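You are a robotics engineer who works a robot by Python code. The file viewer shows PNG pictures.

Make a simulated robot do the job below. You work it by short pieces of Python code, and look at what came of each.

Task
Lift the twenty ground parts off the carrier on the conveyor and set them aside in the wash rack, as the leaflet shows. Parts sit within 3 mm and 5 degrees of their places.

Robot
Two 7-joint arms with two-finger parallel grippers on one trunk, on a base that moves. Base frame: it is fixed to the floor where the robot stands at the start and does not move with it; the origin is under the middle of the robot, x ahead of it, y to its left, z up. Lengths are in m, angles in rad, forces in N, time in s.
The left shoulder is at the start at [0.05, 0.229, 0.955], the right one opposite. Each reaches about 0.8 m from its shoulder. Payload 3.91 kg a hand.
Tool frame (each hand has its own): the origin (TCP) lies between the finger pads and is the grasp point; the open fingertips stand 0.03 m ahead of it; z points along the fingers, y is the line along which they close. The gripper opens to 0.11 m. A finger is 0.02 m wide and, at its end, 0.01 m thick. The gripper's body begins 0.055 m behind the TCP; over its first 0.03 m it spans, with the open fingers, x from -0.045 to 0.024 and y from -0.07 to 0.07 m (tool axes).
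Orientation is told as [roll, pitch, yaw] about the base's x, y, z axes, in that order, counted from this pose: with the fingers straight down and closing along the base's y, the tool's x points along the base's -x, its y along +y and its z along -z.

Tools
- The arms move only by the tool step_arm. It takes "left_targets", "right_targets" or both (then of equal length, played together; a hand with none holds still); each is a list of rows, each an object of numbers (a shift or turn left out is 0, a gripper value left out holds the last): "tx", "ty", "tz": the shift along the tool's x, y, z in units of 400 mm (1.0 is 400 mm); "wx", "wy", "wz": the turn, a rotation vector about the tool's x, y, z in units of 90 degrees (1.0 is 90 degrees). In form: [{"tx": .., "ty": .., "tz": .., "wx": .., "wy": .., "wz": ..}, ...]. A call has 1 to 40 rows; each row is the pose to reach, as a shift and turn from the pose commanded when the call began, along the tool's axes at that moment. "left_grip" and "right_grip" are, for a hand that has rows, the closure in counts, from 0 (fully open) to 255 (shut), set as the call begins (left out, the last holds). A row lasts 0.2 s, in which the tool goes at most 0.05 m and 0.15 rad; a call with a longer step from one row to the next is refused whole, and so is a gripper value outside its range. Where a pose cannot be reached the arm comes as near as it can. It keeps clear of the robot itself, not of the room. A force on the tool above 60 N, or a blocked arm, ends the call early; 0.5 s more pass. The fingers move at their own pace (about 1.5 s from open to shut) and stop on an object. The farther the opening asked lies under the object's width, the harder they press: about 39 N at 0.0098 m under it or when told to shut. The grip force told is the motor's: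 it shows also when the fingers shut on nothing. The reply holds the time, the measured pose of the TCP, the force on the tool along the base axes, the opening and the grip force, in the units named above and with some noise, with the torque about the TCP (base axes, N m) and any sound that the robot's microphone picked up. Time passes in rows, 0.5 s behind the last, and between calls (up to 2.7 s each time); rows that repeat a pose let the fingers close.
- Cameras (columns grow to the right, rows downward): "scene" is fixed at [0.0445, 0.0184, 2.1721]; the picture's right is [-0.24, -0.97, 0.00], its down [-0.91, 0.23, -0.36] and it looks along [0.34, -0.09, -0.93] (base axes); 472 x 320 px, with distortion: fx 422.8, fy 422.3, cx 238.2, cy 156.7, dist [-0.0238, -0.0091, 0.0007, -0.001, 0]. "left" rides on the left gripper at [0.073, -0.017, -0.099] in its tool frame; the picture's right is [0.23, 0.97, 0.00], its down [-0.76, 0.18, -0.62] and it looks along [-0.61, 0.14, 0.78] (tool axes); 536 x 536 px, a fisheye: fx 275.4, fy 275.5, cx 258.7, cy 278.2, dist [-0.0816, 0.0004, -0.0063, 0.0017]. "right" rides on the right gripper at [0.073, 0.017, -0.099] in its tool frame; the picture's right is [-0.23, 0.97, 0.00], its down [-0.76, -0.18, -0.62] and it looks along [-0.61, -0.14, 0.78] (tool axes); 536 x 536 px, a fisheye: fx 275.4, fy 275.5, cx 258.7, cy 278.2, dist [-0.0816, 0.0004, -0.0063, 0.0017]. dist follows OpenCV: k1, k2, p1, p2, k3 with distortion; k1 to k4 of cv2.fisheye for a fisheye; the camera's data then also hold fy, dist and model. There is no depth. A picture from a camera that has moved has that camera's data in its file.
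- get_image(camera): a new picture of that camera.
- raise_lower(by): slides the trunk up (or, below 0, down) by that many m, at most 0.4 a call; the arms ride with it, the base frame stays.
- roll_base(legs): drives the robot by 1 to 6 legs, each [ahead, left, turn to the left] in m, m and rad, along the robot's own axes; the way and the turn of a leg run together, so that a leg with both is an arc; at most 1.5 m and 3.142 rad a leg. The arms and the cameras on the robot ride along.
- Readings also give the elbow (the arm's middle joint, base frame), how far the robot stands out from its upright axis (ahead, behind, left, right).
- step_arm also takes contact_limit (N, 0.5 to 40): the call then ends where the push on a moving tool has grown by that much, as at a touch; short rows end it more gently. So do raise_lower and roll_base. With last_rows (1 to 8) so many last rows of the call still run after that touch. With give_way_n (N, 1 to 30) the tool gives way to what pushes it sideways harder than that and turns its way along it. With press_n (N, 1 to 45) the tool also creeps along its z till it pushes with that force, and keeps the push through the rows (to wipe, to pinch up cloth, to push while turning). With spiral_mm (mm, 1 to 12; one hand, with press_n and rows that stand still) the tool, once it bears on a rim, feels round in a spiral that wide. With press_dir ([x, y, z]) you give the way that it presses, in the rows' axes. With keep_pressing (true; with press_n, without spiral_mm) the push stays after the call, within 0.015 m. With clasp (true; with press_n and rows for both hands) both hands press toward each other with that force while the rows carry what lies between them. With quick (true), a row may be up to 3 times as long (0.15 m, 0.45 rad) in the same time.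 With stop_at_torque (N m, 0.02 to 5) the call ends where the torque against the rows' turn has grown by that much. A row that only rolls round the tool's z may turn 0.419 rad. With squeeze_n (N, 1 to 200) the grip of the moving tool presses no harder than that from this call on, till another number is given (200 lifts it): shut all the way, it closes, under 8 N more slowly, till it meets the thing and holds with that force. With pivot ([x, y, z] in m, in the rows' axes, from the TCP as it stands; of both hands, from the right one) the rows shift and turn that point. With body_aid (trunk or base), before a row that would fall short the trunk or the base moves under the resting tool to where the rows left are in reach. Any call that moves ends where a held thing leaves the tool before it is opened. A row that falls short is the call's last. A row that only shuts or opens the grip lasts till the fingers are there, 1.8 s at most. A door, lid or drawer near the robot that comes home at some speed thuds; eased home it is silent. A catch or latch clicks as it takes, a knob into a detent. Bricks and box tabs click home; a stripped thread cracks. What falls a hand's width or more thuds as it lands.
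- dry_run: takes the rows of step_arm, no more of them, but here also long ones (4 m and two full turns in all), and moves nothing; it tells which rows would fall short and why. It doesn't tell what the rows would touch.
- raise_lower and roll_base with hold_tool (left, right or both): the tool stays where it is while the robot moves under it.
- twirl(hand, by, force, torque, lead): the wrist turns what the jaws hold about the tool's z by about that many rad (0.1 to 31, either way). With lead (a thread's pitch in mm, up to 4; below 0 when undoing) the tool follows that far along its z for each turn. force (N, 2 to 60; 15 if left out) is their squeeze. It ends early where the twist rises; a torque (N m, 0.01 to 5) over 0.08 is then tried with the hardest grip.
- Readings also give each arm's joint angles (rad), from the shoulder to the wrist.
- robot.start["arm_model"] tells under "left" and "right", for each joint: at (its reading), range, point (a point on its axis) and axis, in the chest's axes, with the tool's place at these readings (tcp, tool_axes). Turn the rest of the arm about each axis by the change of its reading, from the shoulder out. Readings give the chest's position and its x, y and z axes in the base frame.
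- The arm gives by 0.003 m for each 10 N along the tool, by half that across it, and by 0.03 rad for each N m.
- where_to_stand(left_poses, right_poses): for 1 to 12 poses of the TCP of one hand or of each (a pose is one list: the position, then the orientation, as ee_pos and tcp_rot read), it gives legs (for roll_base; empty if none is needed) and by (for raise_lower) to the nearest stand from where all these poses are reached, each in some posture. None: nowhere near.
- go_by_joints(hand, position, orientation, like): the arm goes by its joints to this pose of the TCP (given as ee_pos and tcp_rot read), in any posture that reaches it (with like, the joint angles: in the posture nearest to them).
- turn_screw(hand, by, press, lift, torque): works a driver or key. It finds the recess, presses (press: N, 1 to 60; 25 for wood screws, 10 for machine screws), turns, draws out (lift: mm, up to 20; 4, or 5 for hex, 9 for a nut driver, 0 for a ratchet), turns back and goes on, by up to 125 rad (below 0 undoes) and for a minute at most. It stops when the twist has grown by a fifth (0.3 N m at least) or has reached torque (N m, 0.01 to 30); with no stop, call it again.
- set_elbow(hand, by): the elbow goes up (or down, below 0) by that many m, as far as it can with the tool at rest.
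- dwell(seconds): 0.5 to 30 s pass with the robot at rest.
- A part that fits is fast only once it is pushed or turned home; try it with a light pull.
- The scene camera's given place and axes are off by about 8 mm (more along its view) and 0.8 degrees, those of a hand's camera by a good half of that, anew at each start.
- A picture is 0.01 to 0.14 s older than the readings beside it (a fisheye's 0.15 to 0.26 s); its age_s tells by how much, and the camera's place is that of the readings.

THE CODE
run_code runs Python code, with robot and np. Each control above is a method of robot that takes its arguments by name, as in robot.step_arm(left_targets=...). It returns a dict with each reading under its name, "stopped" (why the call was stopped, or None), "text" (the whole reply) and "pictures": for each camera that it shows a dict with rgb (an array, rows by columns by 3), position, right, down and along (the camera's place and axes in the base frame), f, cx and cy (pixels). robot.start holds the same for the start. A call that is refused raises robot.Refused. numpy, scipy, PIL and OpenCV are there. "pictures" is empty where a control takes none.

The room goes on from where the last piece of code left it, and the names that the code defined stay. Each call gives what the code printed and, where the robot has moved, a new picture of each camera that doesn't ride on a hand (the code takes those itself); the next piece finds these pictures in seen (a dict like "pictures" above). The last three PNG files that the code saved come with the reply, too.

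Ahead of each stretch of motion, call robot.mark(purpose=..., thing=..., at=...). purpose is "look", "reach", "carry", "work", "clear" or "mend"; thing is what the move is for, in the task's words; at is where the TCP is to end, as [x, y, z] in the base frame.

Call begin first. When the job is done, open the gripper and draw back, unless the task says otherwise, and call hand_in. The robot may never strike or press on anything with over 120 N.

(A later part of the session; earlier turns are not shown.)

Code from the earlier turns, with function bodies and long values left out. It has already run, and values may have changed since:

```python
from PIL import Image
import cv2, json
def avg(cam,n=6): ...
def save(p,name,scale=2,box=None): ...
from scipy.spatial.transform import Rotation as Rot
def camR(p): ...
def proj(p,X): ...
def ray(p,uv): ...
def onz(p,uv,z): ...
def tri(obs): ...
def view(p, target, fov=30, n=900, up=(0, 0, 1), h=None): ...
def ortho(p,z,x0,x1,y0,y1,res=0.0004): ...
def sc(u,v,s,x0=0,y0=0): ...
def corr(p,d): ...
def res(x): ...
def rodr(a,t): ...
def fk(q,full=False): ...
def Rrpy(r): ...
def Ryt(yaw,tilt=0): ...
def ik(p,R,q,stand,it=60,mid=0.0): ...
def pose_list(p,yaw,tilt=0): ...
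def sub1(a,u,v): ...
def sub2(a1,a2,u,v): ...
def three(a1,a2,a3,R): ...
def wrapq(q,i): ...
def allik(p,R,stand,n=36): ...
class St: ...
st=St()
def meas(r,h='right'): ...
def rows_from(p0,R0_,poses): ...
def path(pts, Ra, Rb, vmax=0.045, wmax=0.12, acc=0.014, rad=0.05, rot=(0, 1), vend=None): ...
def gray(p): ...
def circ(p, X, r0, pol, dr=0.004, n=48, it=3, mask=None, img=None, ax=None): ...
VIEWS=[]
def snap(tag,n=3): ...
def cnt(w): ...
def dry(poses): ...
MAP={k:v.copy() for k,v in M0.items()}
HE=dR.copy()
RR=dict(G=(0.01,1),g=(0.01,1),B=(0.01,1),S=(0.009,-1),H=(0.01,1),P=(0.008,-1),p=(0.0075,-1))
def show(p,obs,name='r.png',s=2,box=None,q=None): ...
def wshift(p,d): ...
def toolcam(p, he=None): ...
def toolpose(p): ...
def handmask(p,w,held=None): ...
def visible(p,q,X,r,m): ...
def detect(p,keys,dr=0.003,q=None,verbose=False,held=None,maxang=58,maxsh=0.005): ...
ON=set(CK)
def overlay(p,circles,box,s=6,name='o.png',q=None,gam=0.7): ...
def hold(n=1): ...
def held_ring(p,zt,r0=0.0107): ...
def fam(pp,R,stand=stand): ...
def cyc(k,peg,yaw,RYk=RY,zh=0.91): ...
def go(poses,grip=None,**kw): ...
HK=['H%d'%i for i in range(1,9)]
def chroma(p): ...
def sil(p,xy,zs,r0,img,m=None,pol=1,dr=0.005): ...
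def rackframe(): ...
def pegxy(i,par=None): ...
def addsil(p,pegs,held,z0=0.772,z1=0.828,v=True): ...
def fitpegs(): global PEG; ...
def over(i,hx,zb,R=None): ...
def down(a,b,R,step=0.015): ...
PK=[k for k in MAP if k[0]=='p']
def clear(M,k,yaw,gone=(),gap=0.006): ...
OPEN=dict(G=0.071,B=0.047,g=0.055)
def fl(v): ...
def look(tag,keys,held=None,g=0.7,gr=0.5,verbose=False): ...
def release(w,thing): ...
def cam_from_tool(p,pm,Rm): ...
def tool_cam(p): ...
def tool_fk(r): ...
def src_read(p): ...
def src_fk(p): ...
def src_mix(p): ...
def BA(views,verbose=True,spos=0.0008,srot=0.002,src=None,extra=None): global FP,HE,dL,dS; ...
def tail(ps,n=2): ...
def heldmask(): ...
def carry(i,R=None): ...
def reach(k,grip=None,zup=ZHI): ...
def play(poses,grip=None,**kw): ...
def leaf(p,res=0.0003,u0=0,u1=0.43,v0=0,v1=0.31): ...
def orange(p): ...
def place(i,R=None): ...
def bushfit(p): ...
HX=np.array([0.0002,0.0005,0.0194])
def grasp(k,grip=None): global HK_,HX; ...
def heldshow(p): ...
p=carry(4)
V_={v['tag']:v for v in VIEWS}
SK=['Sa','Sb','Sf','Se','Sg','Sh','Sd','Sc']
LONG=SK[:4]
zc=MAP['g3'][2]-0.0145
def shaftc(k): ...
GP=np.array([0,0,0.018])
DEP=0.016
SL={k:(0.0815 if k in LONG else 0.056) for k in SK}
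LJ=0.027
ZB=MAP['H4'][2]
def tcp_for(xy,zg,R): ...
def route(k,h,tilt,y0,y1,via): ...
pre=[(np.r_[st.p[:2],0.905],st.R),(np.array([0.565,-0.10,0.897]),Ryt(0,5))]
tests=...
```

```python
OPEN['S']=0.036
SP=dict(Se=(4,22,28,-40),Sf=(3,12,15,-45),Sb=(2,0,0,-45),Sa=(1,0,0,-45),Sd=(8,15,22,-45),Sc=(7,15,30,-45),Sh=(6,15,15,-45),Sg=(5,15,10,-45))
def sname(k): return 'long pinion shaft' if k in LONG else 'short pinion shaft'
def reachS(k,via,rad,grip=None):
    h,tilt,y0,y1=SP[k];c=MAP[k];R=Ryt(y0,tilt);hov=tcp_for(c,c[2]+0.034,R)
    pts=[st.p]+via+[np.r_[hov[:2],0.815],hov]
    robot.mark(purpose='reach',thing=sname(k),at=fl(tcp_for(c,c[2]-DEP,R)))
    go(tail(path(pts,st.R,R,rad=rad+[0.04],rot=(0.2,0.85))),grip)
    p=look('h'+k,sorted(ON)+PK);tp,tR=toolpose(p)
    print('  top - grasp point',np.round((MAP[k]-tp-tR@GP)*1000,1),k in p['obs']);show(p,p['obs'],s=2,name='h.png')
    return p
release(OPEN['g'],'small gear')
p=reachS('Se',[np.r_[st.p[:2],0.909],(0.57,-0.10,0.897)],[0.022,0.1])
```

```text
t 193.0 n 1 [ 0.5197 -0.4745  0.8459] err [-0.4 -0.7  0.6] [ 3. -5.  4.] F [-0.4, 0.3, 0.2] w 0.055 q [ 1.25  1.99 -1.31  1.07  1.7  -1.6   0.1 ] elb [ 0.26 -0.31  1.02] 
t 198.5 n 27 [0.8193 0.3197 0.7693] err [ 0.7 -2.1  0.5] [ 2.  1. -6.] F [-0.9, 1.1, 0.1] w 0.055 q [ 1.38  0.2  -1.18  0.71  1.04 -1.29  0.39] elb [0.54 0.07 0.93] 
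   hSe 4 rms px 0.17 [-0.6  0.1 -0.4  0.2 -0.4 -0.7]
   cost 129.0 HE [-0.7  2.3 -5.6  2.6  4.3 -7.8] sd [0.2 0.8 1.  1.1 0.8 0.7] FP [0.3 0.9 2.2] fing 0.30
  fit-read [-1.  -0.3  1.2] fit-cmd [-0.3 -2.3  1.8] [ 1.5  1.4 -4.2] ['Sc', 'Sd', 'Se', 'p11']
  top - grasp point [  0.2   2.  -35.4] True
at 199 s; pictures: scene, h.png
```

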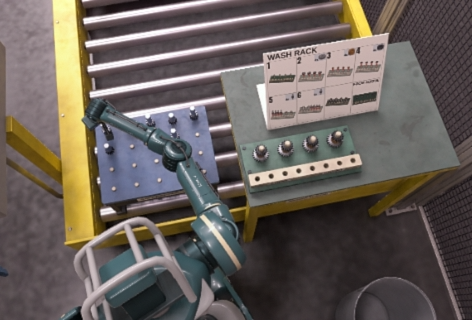

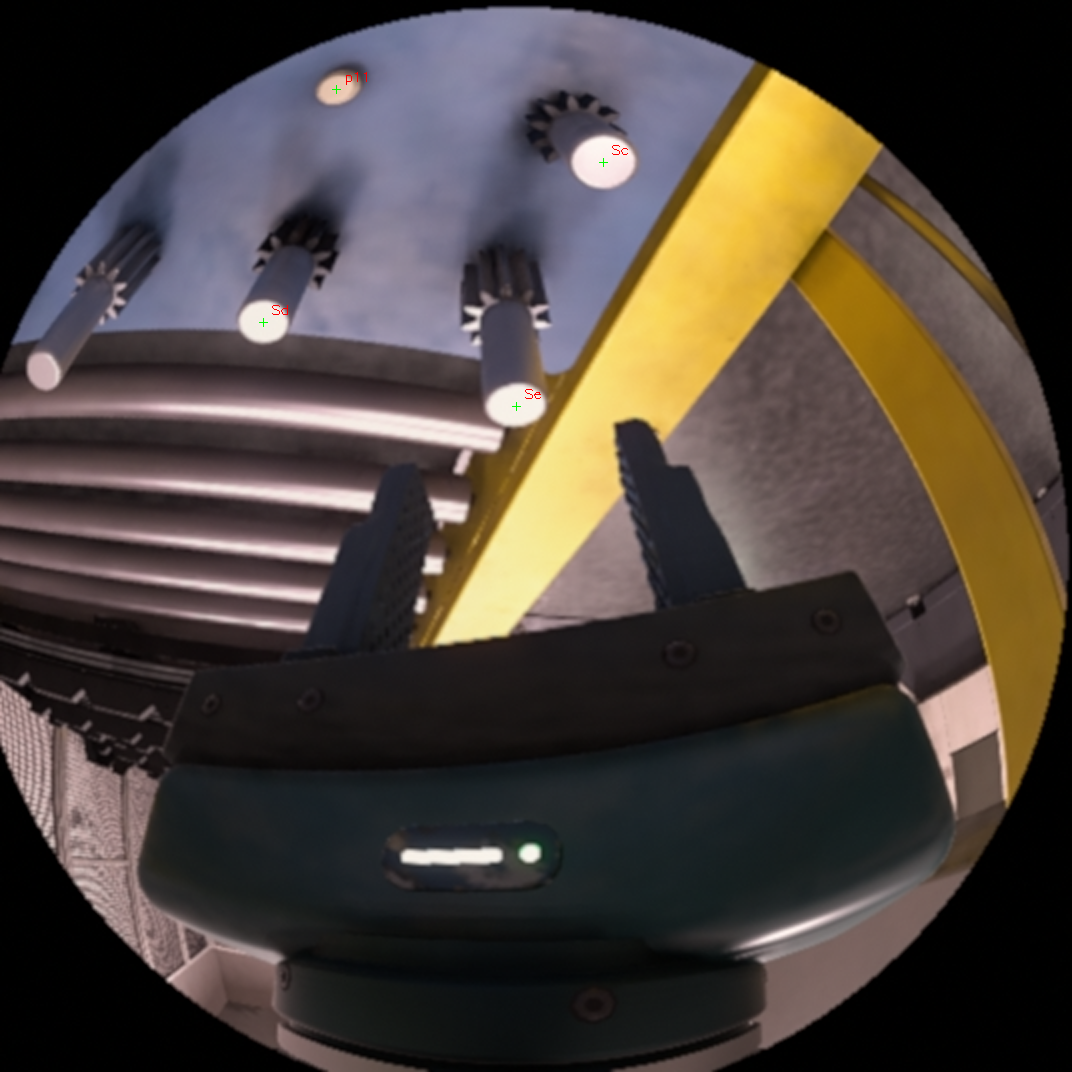

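```python
def graspS(k,grip=None):
    global HK_,HT,HA,RG
    h,tilt,y0,y1=SP[k];c=MAP[k].copy();R=Ryt(y0,tilt);tg=tcp_for(c,c[2]-DEP,R)
    r=go(path([st.p,np.r_[tg[:2],st.p[2]-0.012],tg],st.R,R,rad=0.006,vmax=0.015,acc=0.006),grip)
    if r['stopped'] or abs(r['right_force'][2])>4: raise RuntimeError('touch')
    r=play(hold(3),255);ON.discard(k);HK_=k
    p=snap('g'+k);p['obs']=detect(p,sorted(ON)+PK);BA(VIEWS,verbose=1);tp,tR=toolpose(p)
    c=circ(p['fit'],MAP[k],0.009,-1,dr=0.003);HT=tR.T@(c['X']-tp);HA=tR.T@np.array([0,0,-1.]);RG=tR
    print('  top moved',np.round((c['X']-MAP[k])*1000,1),'r %.4f rms %.5f'%(c['r'],c['rms']),'top in tool',np.round(HT*1000,1),HA,'w',r['right_width'],r['right_gripper_force'],r['right_wrist_torque'])
    if abs(r['right_width']-0.019)>0.003: raise RuntimeError('odd grip')
    return p
def toverlay(p,top,ax,k,box,s=6,name='o1.png',rl=0.0075,lj=None,extra=[]):
    lj=lj or LJ;q=toolcam(p);x0,y0,x1,y1=box
    im=cv2.resize((255*(p['rgb'][y0:y1,x0:x1]/255.)**0.6).astype(np.uint8),None,fx=s,fy=s,interpolation=cv2.INTER_CUBIC)
    e1=np.cross([0,1,0],ax);e1/=np.linalg.norm(e1);e2=np.cross(ax,e1);an=np.linspace(0,2*np.pi,50);UL=0.045 if k in LONG else 0.041
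    for d,r_,col in((0,0.009,(255,0,0)),(UL,0.0165,(0,255,0)),(SL[k],0.0165,(0,0,255)),(SL[k]+lj,rl,(255,255,0))):
        for u in (proj(q,top+ax*d+r_*(np.cos(an)[:,None]*e1+np.sin(an)[:,None]*e2))-[x0,y0]+.5)*s-.5: cv2.circle(im,tuple(int(round(v)) for v in u),1,col,-1)
    for X,r_ in extra:
        for u in (proj(p['fit'],X+r_*np.c_[np.cos(an),np.sin(an),0*an])-[x0,y0]+.5)*s-.5: cv2.circle(im,tuple(int(round(v)) for v in u),1,(255,0,255),-1)
    Image.fromarray(im).save(name)
p=graspS('Se',cnt(OPEN['S']));toverlay(p,HT,HA,'Se',(205,105,315,295),name='g.png',s=5)
H=MAP['H4'];robot.mark(purpose='carry',thing=sname('Se'),at=fl(tcp_for(H,ZB+SL['Se']-DEP,Ryt(-40,22))))
r=go([(st.p+[0,0,z],st.R) for z in(0.012,0.024,0.036)],contact_limit=12)
p=snap('lSe');p['obs']={};toverlay(p,HT,HA,'Se',(205,105,315,295),s=5)
```

```text
t 200.2 n 6 [0.8205 0.3222 0.7185] err [ 2.   0.8 -0.6] [ 2.  1. -6.] F [0.4, -0.3, -0.4] w 0.0362 q [ 1.31  0.15 -1.22  0.61  1.05 -1.17  0.35] elb [0.54 0.09 0.91] 
t 201.3 n 3 [0.8206 0.3221 0.7187] err [ 2.1  0.7 -0.4] [ 2. -0. -3.] F [0.2, 0.1, 0.3] w 0.0196 q [ 1.31  0.15 -1.22  0.61  1.04 -1.17  0.36] elb [0.54 0.09 0.91] 
   gSe 2 rms px 0.02 [-0.1 -0.4 -0.5  0.4 -0.3  0.3]
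   cost 129.6 HE [-0.7  2.5 -5.9  2.5  4.3 -7.7] sd [0.2 0.8 0.9 1.1 0.8 0.7] FP [0.3 0.9 1.8] fing 0.30
  top moved [ 0.2 -0.1  0. ] r 0.0091 rms 0.00029 top in tool [-5.5 -0.3  1.2] [ 0.3736 -0.0015  0.9276] w 0.0196 39.0 [-0.02, -0.08, -0.05]
t 203.2 n 3 [0.8194 0.3233 0.7549] err [ 0.9  1.9 -0.2] [ 2.  3. -2.] F [-0.7, 0.1, -3.5] w 0.0196 q [ 1.36  0.18 -1.2   0.67  1.05 -1.24  0.38] elb [0.54 0.08 0.93]
at 203 s; pictures: scene, g.png, o1.png
```

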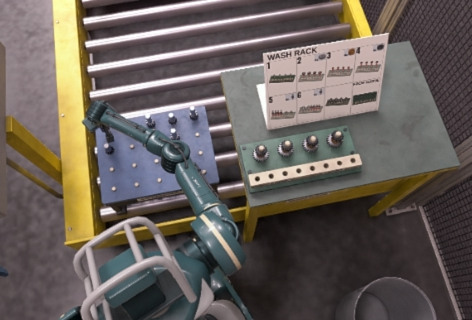

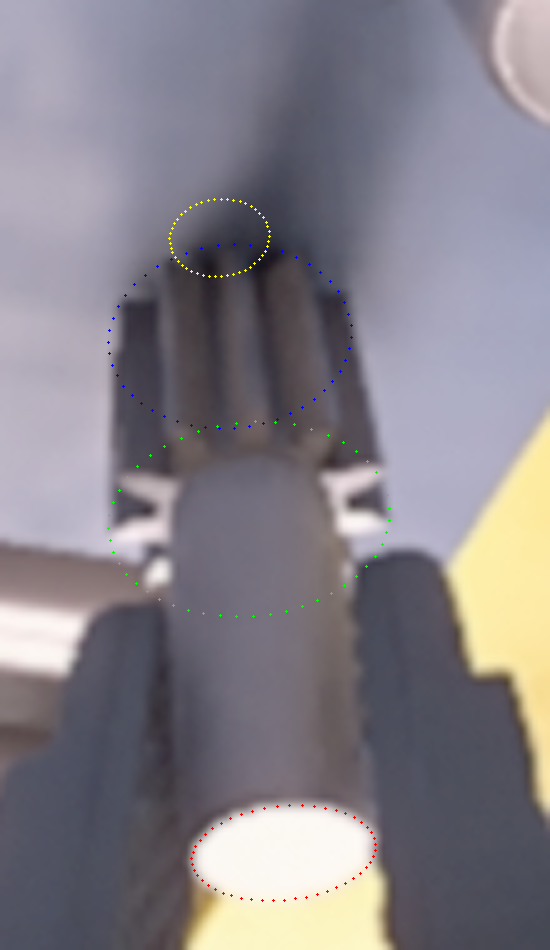

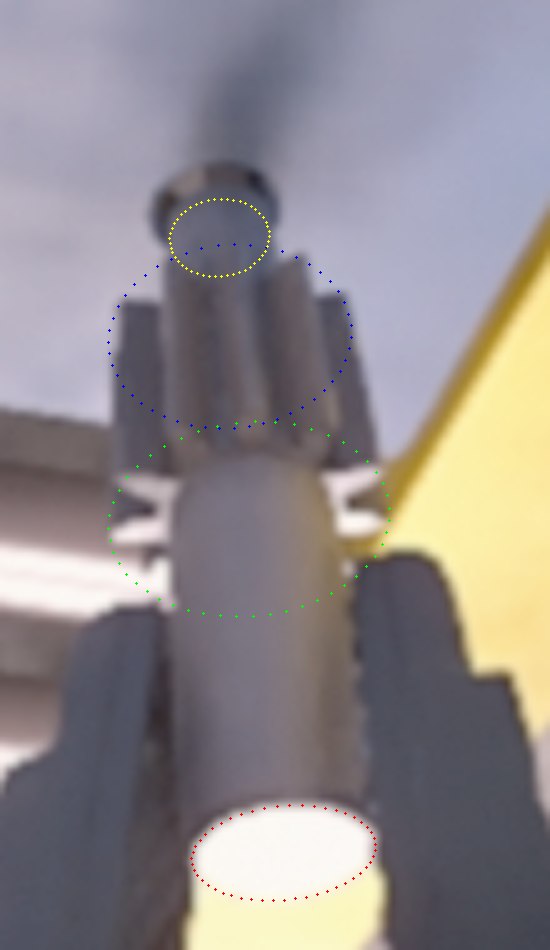

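```python
LJ=0.037
def tip_tcp(X,R,lj=None): return np.array(X)-R@(HT+HA*(SL[HK_]+(LJ if lj is None else lj)))
def Rplace(yaw):
    # the hand's orientation that keeps the held shaft upright, at this yaw
    R=Ryt(yaw,SP[HK_][1]);a=R@HA;v=np.cross(a,[0,0,-1.]);return Rot.from_rotvec(v).as_matrix()@R
def carryS(via,rad,gap=0.012,slow=None):
    k=HK_;h,tilt,y0,y1=SP[k];H=MAP['H%d'%h];R=Rplace(y1)
    def at(x,y,zb,f): return tip_tcp((x,y,zb),Ryt(y0+(y1-y0)*f,tilt))
    up=np.r_[st.p[:2],at(0,0,0.765,0)[2]];hov=tip_tcp(H+[0,0,gap],R)
    robot.mark(purpose='carry',thing=sname(k),at=fl(tip_tcp(H,R,0)))
    ps=path([st.p,up]+[at(*v) for v in via]+[hov],st.R,R,rad=[0.035]+rad,rot=(0.2,0.92))
    T=np.array([a+b@(HT+HA*(SL[k]+LJ)) for a,b in ps])
    # clearance of the shaft to what stands about
    obst=[(j,MAP[j][:2],MAP[j][2],0.0165) for j in ON]+[('peg%d'%i,pegxy(i),0.841,0.021) for i in(1,2,3,4)]+[(j,MAP['H%d'%SP[j][0]][:2],ZB+SL[j],0.0165) for j in PLACED]
    Tf=np.concatenate([np.linspace(a,b,6) for a,b in zip(T[:-1],T[1:])]);worst=(1,)
    for j,xy,zt,r_ in obst:
        dh=np.linalg.norm(Tf[:,:2]-xy,axis=1)-r_;d=np.minimum(np.hypot(np.maximum(dh-0.008,0),np.maximum(Tf[:,2]-zt,0)),np.hypot(np.maximum(dh-0.0165,0),np.maximum(Tf[:,2]+LJ-zt,0)))
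        if d.min()<worst[0]: worst=(d.min(),j)
    onbar=(Tf[:,1]<-0.125)&(Tf[:,0]<0.48);ontab=Tf[:,1]<-0.10
    print('  nearest',worst,'lowest over bar %.3f table %.3f'%(Tf[onbar,2].min(),Tf[ontab,2].min()))
    if worst[0]<0.009 or Tf[onbar,2].min()<ZB+0.008 or Tf[ontab,2].min()<0.785: raise RuntimeError('path too near')
    go(tail(ps))
    p=look('c'+k,HK+RK,held=None) if False else None
    return R
PLACED=[];RK=[]
RS=carryS([(0.56,-0.05,0.81,0.5),(0.485,-0.16,0.818,0.75),(0.455,-0.25,0.816,0.95)],[0.1,0.05,0.04])
p=snap('cSe');q=corr(src_mix(p),HE);show(p,{k:proj(q,MAP[k])[0] for k in HK})
```

```text
nearest (np.float64(0.027587539624444973), 'peg1') lowest over bar 0.813 table 0.813
t 208.1 n 24 [ 0.4347 -0.3066  0.9306] err [ 1.  -0.3  0.1] [0. 1. 3.] F [-0.5, -0.5, -3.3] w 0.0196 q [ 1.59  2.51 -1.13  2.2   1.56 -1.68  0.75] elb [ 0.1  -0.28  0.99]
at 208 s; pictures: scene, r.png
```

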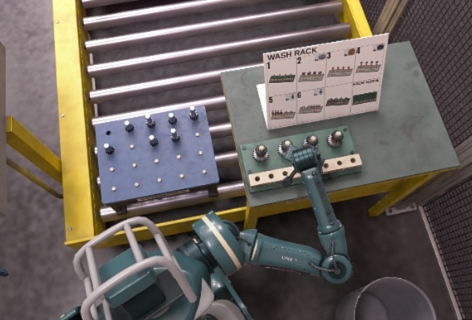

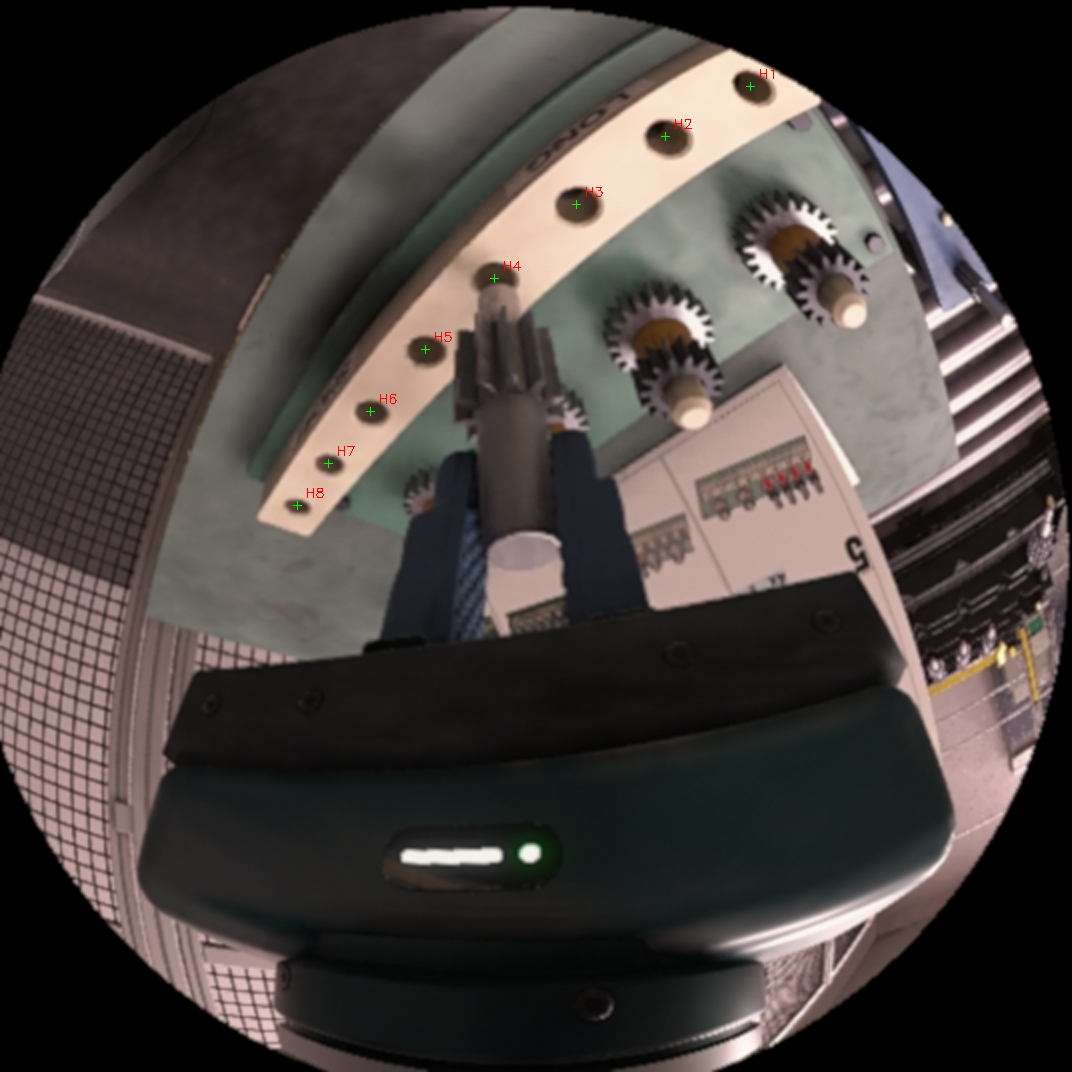

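```python
def shaftmask(p):
    m=handmask(p,p['r']['right_width']);q=toolcam(p);k=HK_;e1=np.cross([0,1,0],HA);e2=np.cross(HA,e1);an=np.linspace(0,6.3,24)
    for r_,d0,d1 in((0.0175,0.04,SL[k]),(0.009,0,SL[k]+LJ)):
        P=np.concatenate([HT+HA*d+r_*(np.cos(an)[:,None]*e1+np.sin(an)[:,None]*e2) for d in(d0,d1)]);cv2.fillConvexPoly(m,cv2.convexHull(proj(q,P).round().astype(np.int32)),1)
    return m
def lookS(p,g=0.8):
    q=corr(src_mix(p),HE);m=shaftmask(p);filled=['H%d'%SP[j][0] for j in PLACED]
    p['obs']=detect(p,[k for k in HK if k not in filled and visible(p,q,MAP[k],0.0105,m)],q=q,dr=0.0035,maxsh=0.006,maxang=60);BA(VIEWS,verbose=1)
    tp,tR=toolpose(p);pm,Rm=meas(st.r);dp=tp-st.p;dr=Rot.from_matrix(tR@st.R.T).as_rotvec()
    print('  fit-read',np.round((tp-pm)*1000,1),'fit-cmd',np.round(dp*1000,1),np.round(dr*1000,1),sorted(p['obs']))
    st.p=st.p+g*dp;st.R=Rot.from_rotvec(g*dr).as_matrix()@st.R
    print('  tip - hole',np.round((tp+tR@(HT+HA*(SL[HK_]+LJ))-MAP['H%d'%SP[HK_][0]])*1000,1),'axis',tR@HA)
lookS(p)
toverlay(p,HT,HA,'Se',(205,115,305,295),s=7,lj=0.033,extra=[(MAP['H4'],0.0085)])
```

```text
cSe 6 rms px 0.10 [-0.4 -0.5  0.3  1.  -0.6  0.5]
   cost 131.3 HE [-0.7  2.6 -6.1  2.7  4.2 -7.7] sd [0.2 0.7 0.8 1.1 0.8 0.7] FP [0.3 0.9 1.7] fing 0.30
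  fit-read [-0.6 -0.  -1.6] fit-cmd [ 0.3 -0.3 -1.5] [1.2 2.5 3.7] ['H2', 'H3', 'H5', 'H6', 'H7', 'H8']
  tip - hole [ 0.1 -0.2 10.3] axis [-0.0025  0.0012 -1.    ]
at 208 s; pictures: o1.png
```

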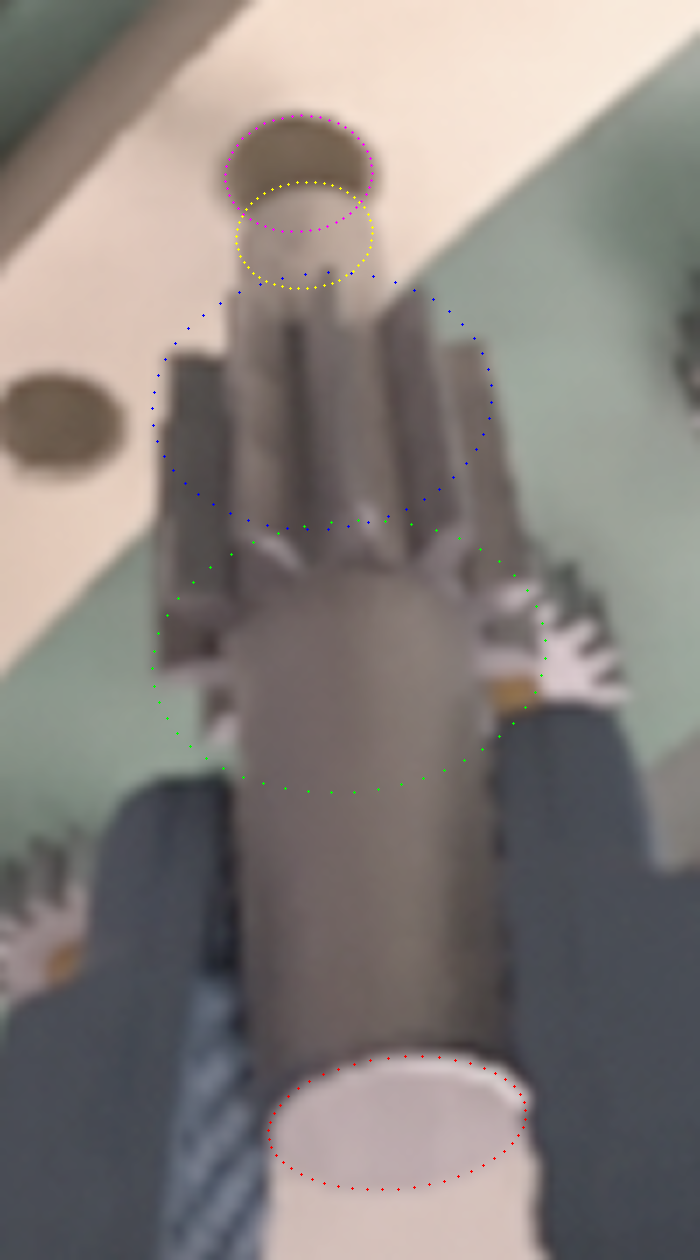

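```python
LJ=0.033
def insertS(R):
    k=HK_;H=MAP['H%d'%SP[k][0]];f0=np.array(st.r['right_force'])
    a=tip_tcp(H+[0,0,0.004],R);b=tip_tcp(H+[0,0,-0.0008],R,0)
    r=go(down(a,b,R,0.01),contact_limit=9);tp,tR=meas(r)
    off=(tp+tR@(HT+HA*SL[k])-H)*1000
    print('  pinion foot - hole',np.round(off,1),'dF',np.round(np.array(r['right_force'])-f0,1),r['right_wrist_torque'])
    p=snap('d'+k,2);p['obs']={};save(p,'d.png',3,(110,60,430,330))
    if off[2]>4.5: raise RuntimeError('not in')
    PLACED.append(k);return p
p=insertS(RS)
```

```text
t 210.4 n 5 [ 0.4349 -0.3071  0.8844] err [ 1.2 -0.8  3.5] [-7.  1. -5.] F [-1.6, -3.5, 3.9] w 0.0196 q [ 1.63  2.55 -1.29  2.26  1.45 -1.58  0.78] elb [ 0.09 -0.27  0.97] 
  pinion foot - hole [ 1.1 -1.5  2.7] dF [-1.1 -3.   7.2] [-0.17, 0.11, 0.02]
at 210 s; pictures: scene, d.png
```

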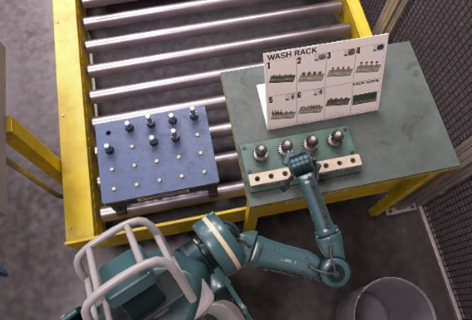

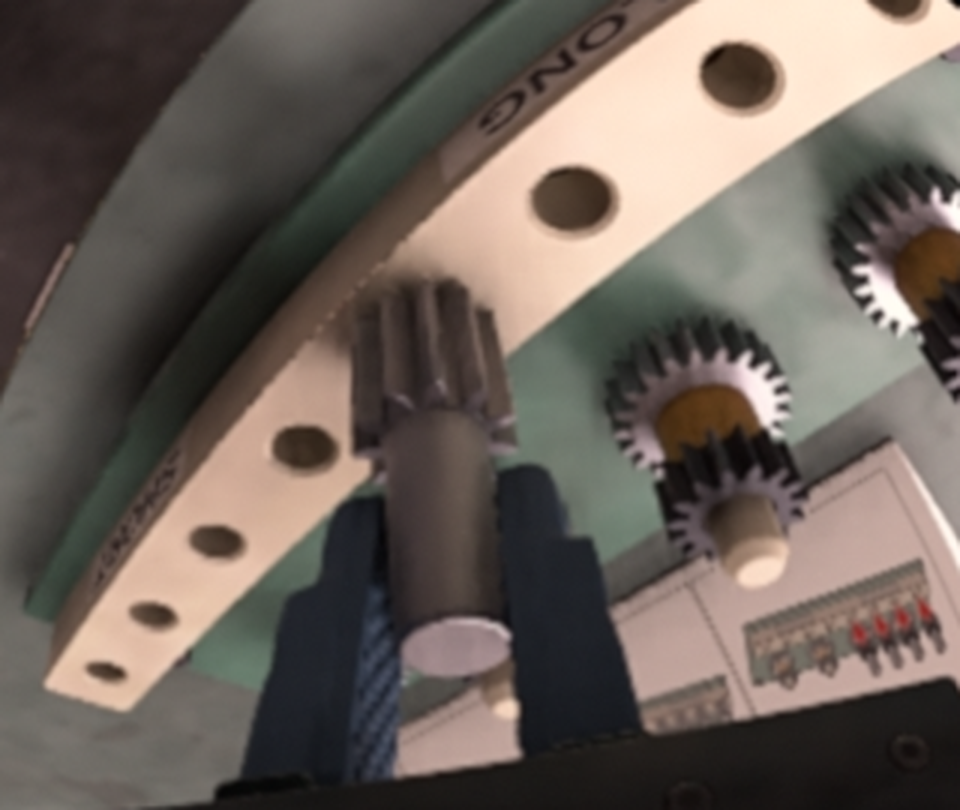

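```python
SP['Sf']=(3,8,15,-45)
def upvia(dz=0.058): return np.r_[st.p[:2],st.p[2]+dz]
def tipclear(ps):
    worst=(1,)
    P=[a+b@np.array([0,s*0.026,0.034]) for a,b in ps for s in(-1,1)];P=np.array(P).reshape(-1,2,3)
    Tf=np.concatenate([np.linspace(a,b,6) for a,b in zip(P[:-1],P[1:])]).reshape(-1,3)
    for j,xy,zt in [('peg%d'%i,pegxy(i),0.841) for i in(1,2,3,4)]+[(j,MAP['H%d'%SP[j][0]][:2],ZB+SL[j]) for j in PLACED]:
        d=np.hypot(np.maximum(np.linalg.norm(Tf[:,:2]-xy,axis=1)-0.01-0.008,0),np.maximum(Tf[:,2]-0.004-zt,0))
        if d.min()<worst[0]: worst=(round(d.min(),4),j)
    return worst
def reachS(k,via,rad,grip=None):
    h,tilt,y0,y1=SP[k];c=MAP[k];R=Ryt(y0,tilt);hov=tcp_for(c,c[2]+0.034,R)
    pts=[st.p]+via+[np.r_[hov[:2],0.815],hov];ps=path(pts,st.R,R,rad=rad+[0.04],rot=(0.15,0.85))
    w=tipclear(ps);print('  fingers nearest',w)
    if w[0]<0.005: raise RuntimeError('path too near')
    robot.mark(purpose='reach',thing=sname(k),at=fl(tcp_for(c,c[2]-DEP,R)))
    go(tail(ps),grip)
    p=look('h'+k,sorted(ON)+PK);tp,tR=toolpose(p)
    print('  top - grasp point',np.round((MAP[k]-tp-tR@GP)*1000,1),k in p['obs']);show(p,p['obs'],s=2,name='h.png')
    if k not in p['obs']: raise RuntimeError('part not seen')
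    return p
def liftS():
    k=HK_;robot.mark(purpose='carry',thing=sname(k),at=fl(tip_tcp(MAP['H%d'%SP[k][0]],Rplace(SP[k][3]),0)))
def carryS(via,rad,gap=0.012):
    k=HK_;h,tilt,y0,y1=SP[k];H=MAP['H%d'%h];R=Rplace(y1)
    def at(x,y,zb,f): return tip_tcp((x,y,zb),Ryt(y0+(y1-y0)*f,tilt))
    up=np.r_[st.p[:2],at(0,0,0.765,0)[2]];hov=tip_tcp(H+[0,0,gap],R)
    robot.mark(purpose='carry',thing=sname(k),at=fl(tip_tcp(H,R,0)))
    # a gentle, straight start while the journal is still in its seat
    start=[(st.p+[0,0,z],st.R) for z in(0.003,0.009,0.018,0.029)]
    ps=path([st.p+[0,0,0.036],up]+[at(*v) for v in via]+[hov],st.R,R,rad=[0.035]+rad,rot=(0.15,0.92));ps=start+ps
    T=np.array([a+b@(HT+HA*(SL[k]+LJ)) for a,b in ps])
    obst=[(j,MAP[j][:2],MAP[j][2],0.0165) for j in ON]+[('peg%d'%i,pegxy(i),0.841,0.021) for i in(1,2,3,4)]+[(j,MAP['H%d'%SP[j][0]][:2],ZB+SL[j],0.0165) for j in PLACED]
    Tf=np.concatenate([np.linspace(a,b,6) for a,b in zip(T[:-1],T[1:])]);worst=(1,)
    for j,xy,zt,r_ in obst:
        dh=np.linalg.norm(Tf[:,:2]-xy,axis=1)-r_;d=np.minimum(np.hypot(np.maximum(dh-0.008,0),np.maximum(Tf[:,2]-zt,0)),np.hypot(np.maximum(dh-0.0165,0),np.maximum(Tf[:,2]+LJ-zt,0)))
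        if d.min()<worst[0]: worst=(round(d.min(),4),j)
    onbar=(Tf[:,1]<-0.125)&(Tf[:,0]<0.48);ontab=Tf[:,1]<-0.10
    print('  nearest',worst,'lowest over bar %.3f table %.3f'%(Tf[onbar,2].min(),Tf[ontab,2].min()),'rows',len(ps),'steps',np.round(np.diff(T[:8,2])*1000))
    if worst[0]<0.009 or Tf[onbar,2].min()<ZB+0.008 or Tf[ontab,2].min()<0.785: raise RuntimeError('path too near')
    go(tail(ps))
    p=snap('c'+k);lookS(p);toverlay(p,HT,HA,k,(200,120,320,300),s=6,extra=[(MAP['H%d'%h],0.0085)]);show(p,p['obs'],s=1,name='r.png')
    return R,p
release(OPEN['S'],sname('Se'))
reachS('Sf',[upvia(),np.array([0.50,-0.20,0.93]),np.array([0.58,-0.07,0.885])],[0.018,0.05,0.08])
pg=graspS('Sf')
RS,p=carryS([(0.56,-0.05,0.80,0.5),(0.475,-0.15,0.818,0.8)],[0.1,0.05])
```

```text
t 211.4 n 1 [ 0.4352 -0.3071  0.8845] err [ 1.5 -0.8  3.6] [-7.  3. -3.] F [-0.3, 0.4, -0.6] w 0.0355 q [ 1.63  2.55 -1.29  2.26  1.46 -1.58  0.77] elb [ 0.09 -0.27  0.98] 
  fingers nearest (np.float64(0.0055), 'Se')
t 215.7 n 21 [0.8149 0.1556 0.7728] err [3.4 1.  1.9] [-1. -1.  0.] F [0.0, 0.6, -0.5] w 0.0355 q [ 1.35  0.55 -1.18  0.95  1.19 -1.56  0.47] elb [ 0.56 -0.04  0.93] 
   hSf 8 rms px 0.15 [-0.9  0.2 -0.7 -0.1 -0.4 -0.3]
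   cost 134.1 HE [-0.7  2.8 -6.3  2.9  4.2 -7.8] sd [0.2 0.7 0.8 1.1 0.8 0.6] FP [0.3 0.9 1.4] fing 0.30
  fit-read [-1.2 -0.5 -0.2] fit-cmd [2.2 0.5 1.7] [-2.  -0.2  1.3] ['Sa', 'Sb', 'Sd', 'Sf', 'Sg', 'Sh', 'p10', 'p11']
  top - grasp point [ -2.   -0.7 -35.6] True
t 217.2 n 6 [0.8152 0.1523 0.7194] err [ 3.5 -2.1 -1.7] [-1. -1.  0.] F [0.5, -0.5, -0.6] w 0.0355 q [ 1.27  0.54 -1.18  0.92  1.16 -1.46  0.46] elb [ 0.55 -0.03  0.91] 
t 218.4 n 3 [0.8152 0.1523 0.7193] err [ 3.5 -2.1 -1.8] [ 1. -0.  0.] F [0.6, -0.8, 0.5] w 0.0195 q [ 1.27  0.54 -1.18  0.92  1.16 -1.46  0.46] elb [ 0.55 -0.03  0.91] 
   gSf 4 rms px 0.21 [ 0.4 -0.2 -0.8 -0.1 -0.1  0.7]
   cost 135.6 HE [-0.7  2.9 -6.4  2.9  4.1 -7.7] sd [0.2 0.7 0.8 1.1 0.8 0.6] FP [0.3 0.9 1.3] fing 0.30
  top moved [ 0.2 -0.7  0. ] r 0.0090 rms 0.00021 top in tool [-0.9  0.   0.9] [ 0.14   -0.0009  0.9902] w 0.0195 38.6 [0.08, -0.01, 0.0]
  nearest (np.float64(0.0149), 'Se') lowest over bar 0.813 table 0.810 rows 23 steps [ 6.  9. 11. 16. 22. 34. 42.]
t 223.5 n 25 [ 0.4418 -0.2599  0.928 ] err [ 1.9  1.6 -0.6] [-2. -1.  1.] F [0.0, -0.2, -3.3] w 0.0195 q [ 1.35  2.42 -1.03  2.17  1.81 -1.72  0.99] elb [ 0.14 -0.29  1.04] 
   cSf 3 rms px 0.06 [-0.2 -0.2 -0.3 -0.1 -0.2 -0.6]
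   cost 136.0 HE [-0.7  2.9 -6.4  2.8  4.2 -7.8] sd [0.2 0.7 0.8 1.  0.8 0.6] FP [0.3 0.9 1.2] fing 0.30
  fit-read [-0.6  0.4 -0.3] fit-cmd [ 1.3  2.  -0.9] [-2.8  0.2  0.8] ['H1', 'H2', 'H7']
  tip - hole [ 1.2  1.7 11.1] axis [-0.0002 -0.0028 -1.    ]
at 224 s; pictures: scene, h.png, o1.png, r.png
```

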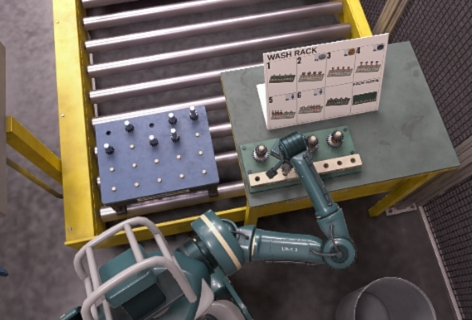

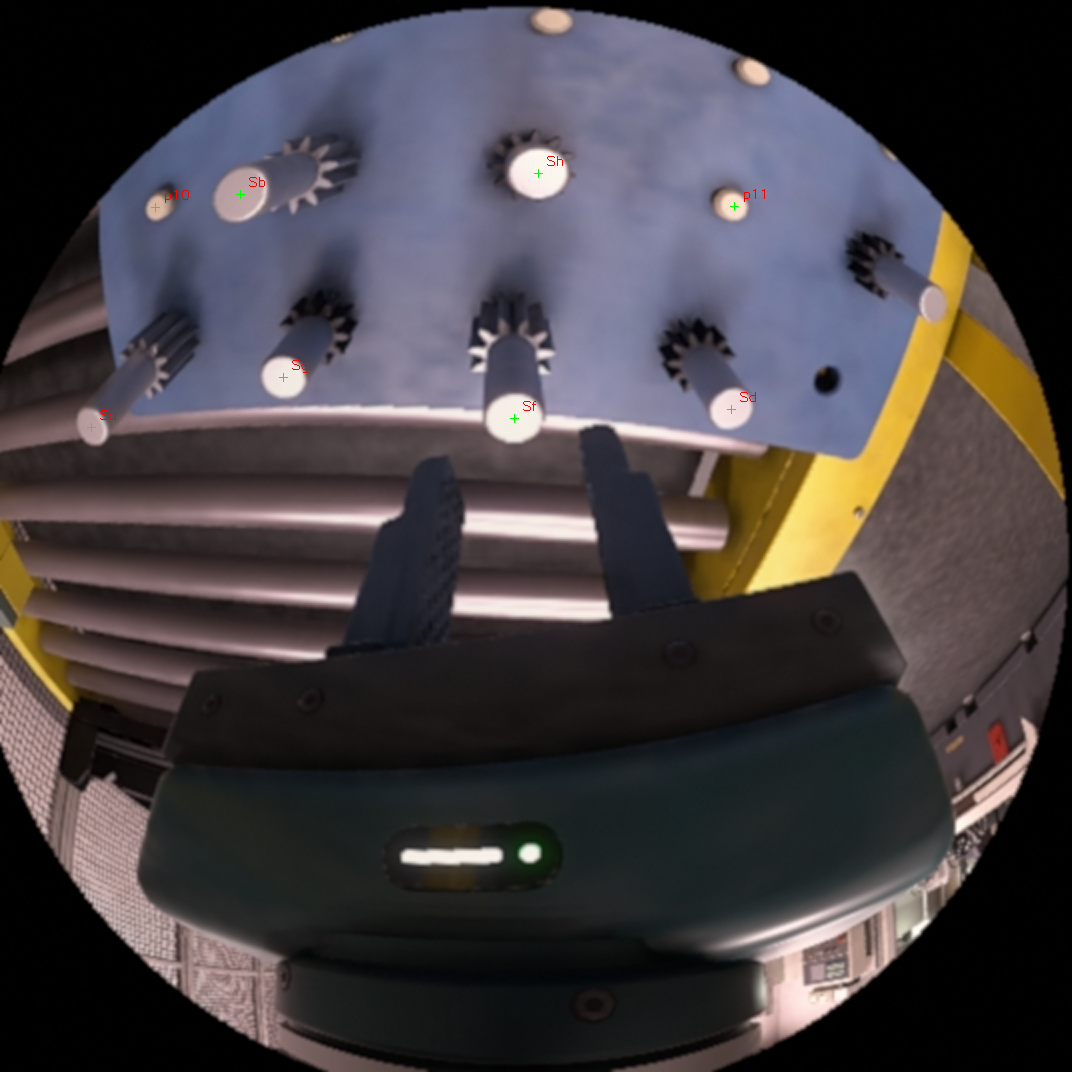

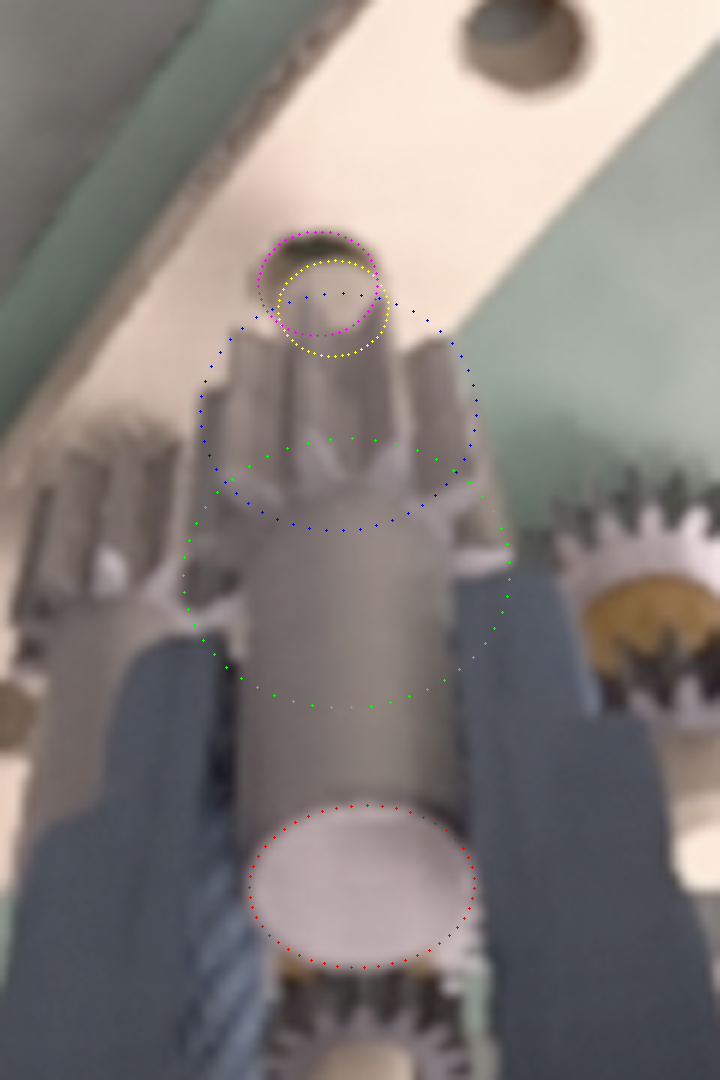

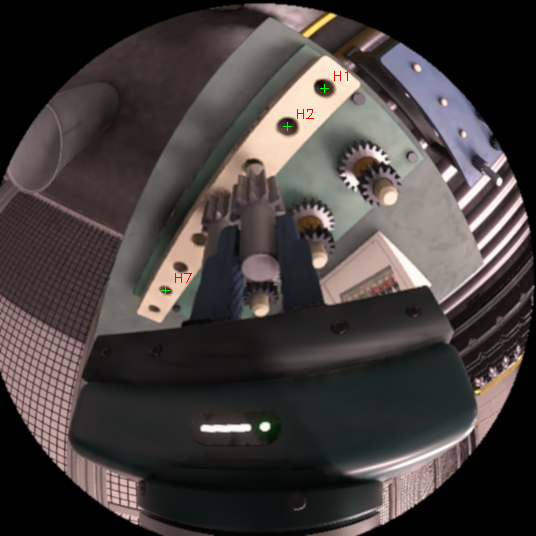

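```python
HA=HA+np.array([0.0006,0.0002,0])/0.115;HA/=np.linalg.norm(HA);RS=Rplace(SP[HK_][3])
p=insertS(RS)
```

```text
t 226.1 n 5 [ 0.4402 -0.2612  0.8861] err [0.3 0.3 3.2] [ 2. -1. -0.] F [0.3, 0.4, -2.5] w 0.0195 q [ 1.38  2.45 -1.19  2.22  1.72 -1.6   0.98] elb [ 0.12 -0.28  1.03] STOP stopped in row 5 (right hand): the force on the tool changed by as much as was asked; the commanded pose now lies on the row's line, as far along as the tool got
    ["stopped in row 5 (right hand): the force on the tool changed by as much as was asked; the commanded pose now lies on the row's line, as far along as the tool got"]
  pinion foot - hole [0.4 0.5 2.4] dF [0.3 0.6 0.8] [0.0, -0.07, 0.0]
at 226 s; pictures: scene, d.png
```

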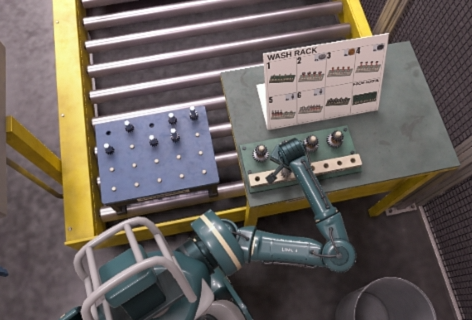

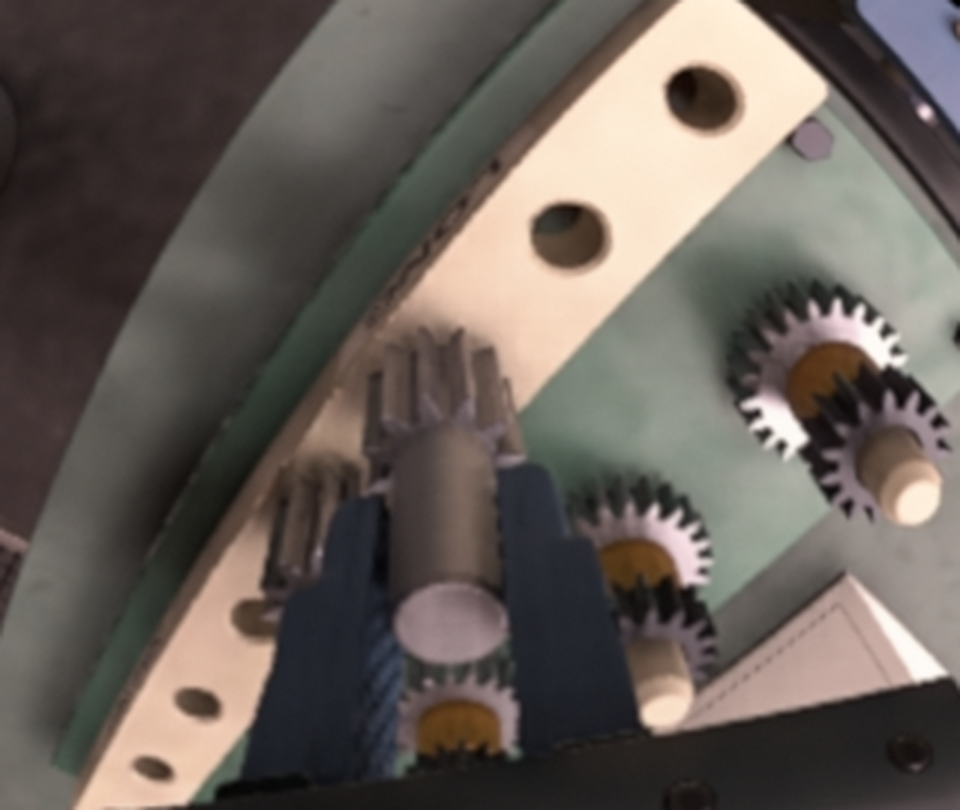

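```python
def insertS(R):
    k=HK_;H=MAP['H%d'%SP[k][0]];f0=np.array(st.r['right_force'])
    a=tip_tcp(H+[0,0,0.005],R);b=tip_tcp(H+[0,0,0.0004],R,0)
    r=go(down(a,b,R,0.01),contact_limit=9);tp,tR=meas(r)
    off=(tp+tR@(HT+HA*SL[k])-H)*1000
    print('  pinion foot - hole',np.round(off,1),'dF',np.round(np.array(r['right_force'])-f0,1),r['right_wrist_torque'])
    p=snap('d'+k,2);p['obs']={};save(p,'d.png',3,(110,60,430,330))
    if off[2]>4.5: raise RuntimeError('not in')
    PLACED.append(k);return p
release(OPEN['S'],sname('Sf'))
reachS('Sb',[upvia(0.06),np.array([0.50,-0.16,0.915]),np.array([0.58,-0.06,0.875])],[0.018,0.05,0.08])
pg=graspS('Sb')
RS,p=carryS([(0.56,-0.05,0.79,0.5),(0.48,-0.135,0.816,0.85)],[0.1,0.04])
```

```text
t 226.7 n 1 [ 0.4402 -0.2613  0.8862] err [ 0.  -0.1  0.1] [0. 0. 0.] F [0.4, 0.0, 0.6] w 0.0354 q [ 1.38  2.45 -1.19  2.22  1.72 -1.6   0.98] elb [ 0.12 -0.28  1.03] 
  fingers nearest (np.float64(0.0059), 'Sf')
t 230.6 n 18 [0.7313 0.0731 0.772 ] err [ 0.  -1.7  0.7] [ 2. -1. -2.] F [-0.2, 0.2, 0.0] w 0.0354 q [ 1.16  0.86 -1.    1.42  1.27 -1.76  0.84] elb [ 0.52 -0.14  0.91] 
   hSb 13 rms px 0.29 [ 0.   0.7 -0.3 -0.  -1.2 -1.6]
   cost 140.1 HE [-0.6  3.  -6.5  2.9  3.9 -7.9] sd [0.2 0.7 0.8 1.  0.8 0.6] FP [0.3 1.  1.1] fing 0.30
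  fit-read [0.  0.4 0.5] fit-cmd [ 0.  -1.2  1.1] [-0.5  0.6  0.4] ['Sb', 'Sc', 'Sd', 'Sg', 'Sh', 'p1', 'p10', 'p11', 'p12', 'p2', 'p6', 'p7', 'p8']
  top - grasp point [ -0.1   1.2 -35. ] True
t 232.0 n 5 [0.7315 0.0749 0.7221] err [0.3 0.2 0.6] [ 2. -1. -2.] F [0.7, 0.2, -0.8] w 0.0354 q [ 1.07  0.85 -1.02  1.39  1.23 -1.66  0.83] elb [ 0.51 -0.13  0.89] 
t 233.2 n 3 [0.7314 0.0748 0.7221] err [0.2 0.1 0.6] [-0. -1. -2.] F [-0.5, -0.5, -0.1] w 0.0195 q [ 1.07  0.85 -1.02  1.39  1.22 -1.66  0.83] elb [ 0.51 -0.13  0.89] 
   gSb 7 rms px 0.60 [-0.5  0.2  0.5 -0.3 -0.2  0.4]
   cost 144.9 HE [-0.7  3.  -6.5  2.8  4.  -7.8] sd [0.2 0.7 0.8 1.  0.8 0.6] FP [0.3 0.9 1.1] fing 0.30
  top moved [0.1 0.3 0. ] r 0.0088 rms 0.00014 top in tool [0.4 0.1 2. ] [ 0.0001 -0.0004  1.    ] w 0.0195 38.9 [-0.03, 0.01, 0.0]
  nearest (np.float64(0.0151), 'Sf') lowest over bar 0.814 table 0.806 rows 19 steps [ 6.  9. 11. 17. 23. 36. 43.]
t 237.5 n 21 [ 0.4432 -0.2159  0.9278] err [-0.5 -1.4 -2.2] [ 2.  2. -2.] F [0.1, 0.9, -2.7] w 0.0195 q [ 1.29  2.34 -0.97  2.18  1.96 -1.77  1.12] elb [ 0.16 -0.29  1.05] 
   cSb 1 rms px 0.03 [ 0.2 -0.4 -0.2  0.7  0.3  0.1]
   cost 145.2 HE [-0.7  3.  -6.5  2.9  4.  -7.9] sd [0.2 0.7 0.8 1.  0.8 0.6] FP [0.3 1.  1.2] fing 0.30
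  fit-read [ 0.2  0.9 -0. ] fit-cmd [-0.3 -0.5 -2.2] [ 3.   2.6 -1.5] ['H1']
  tip - hole [-0.6 -0.1  9.8] axis [-0.0026  0.003  -1.    ]
at 238 s; pictures: scene, h.png, o1.png, r.png
```

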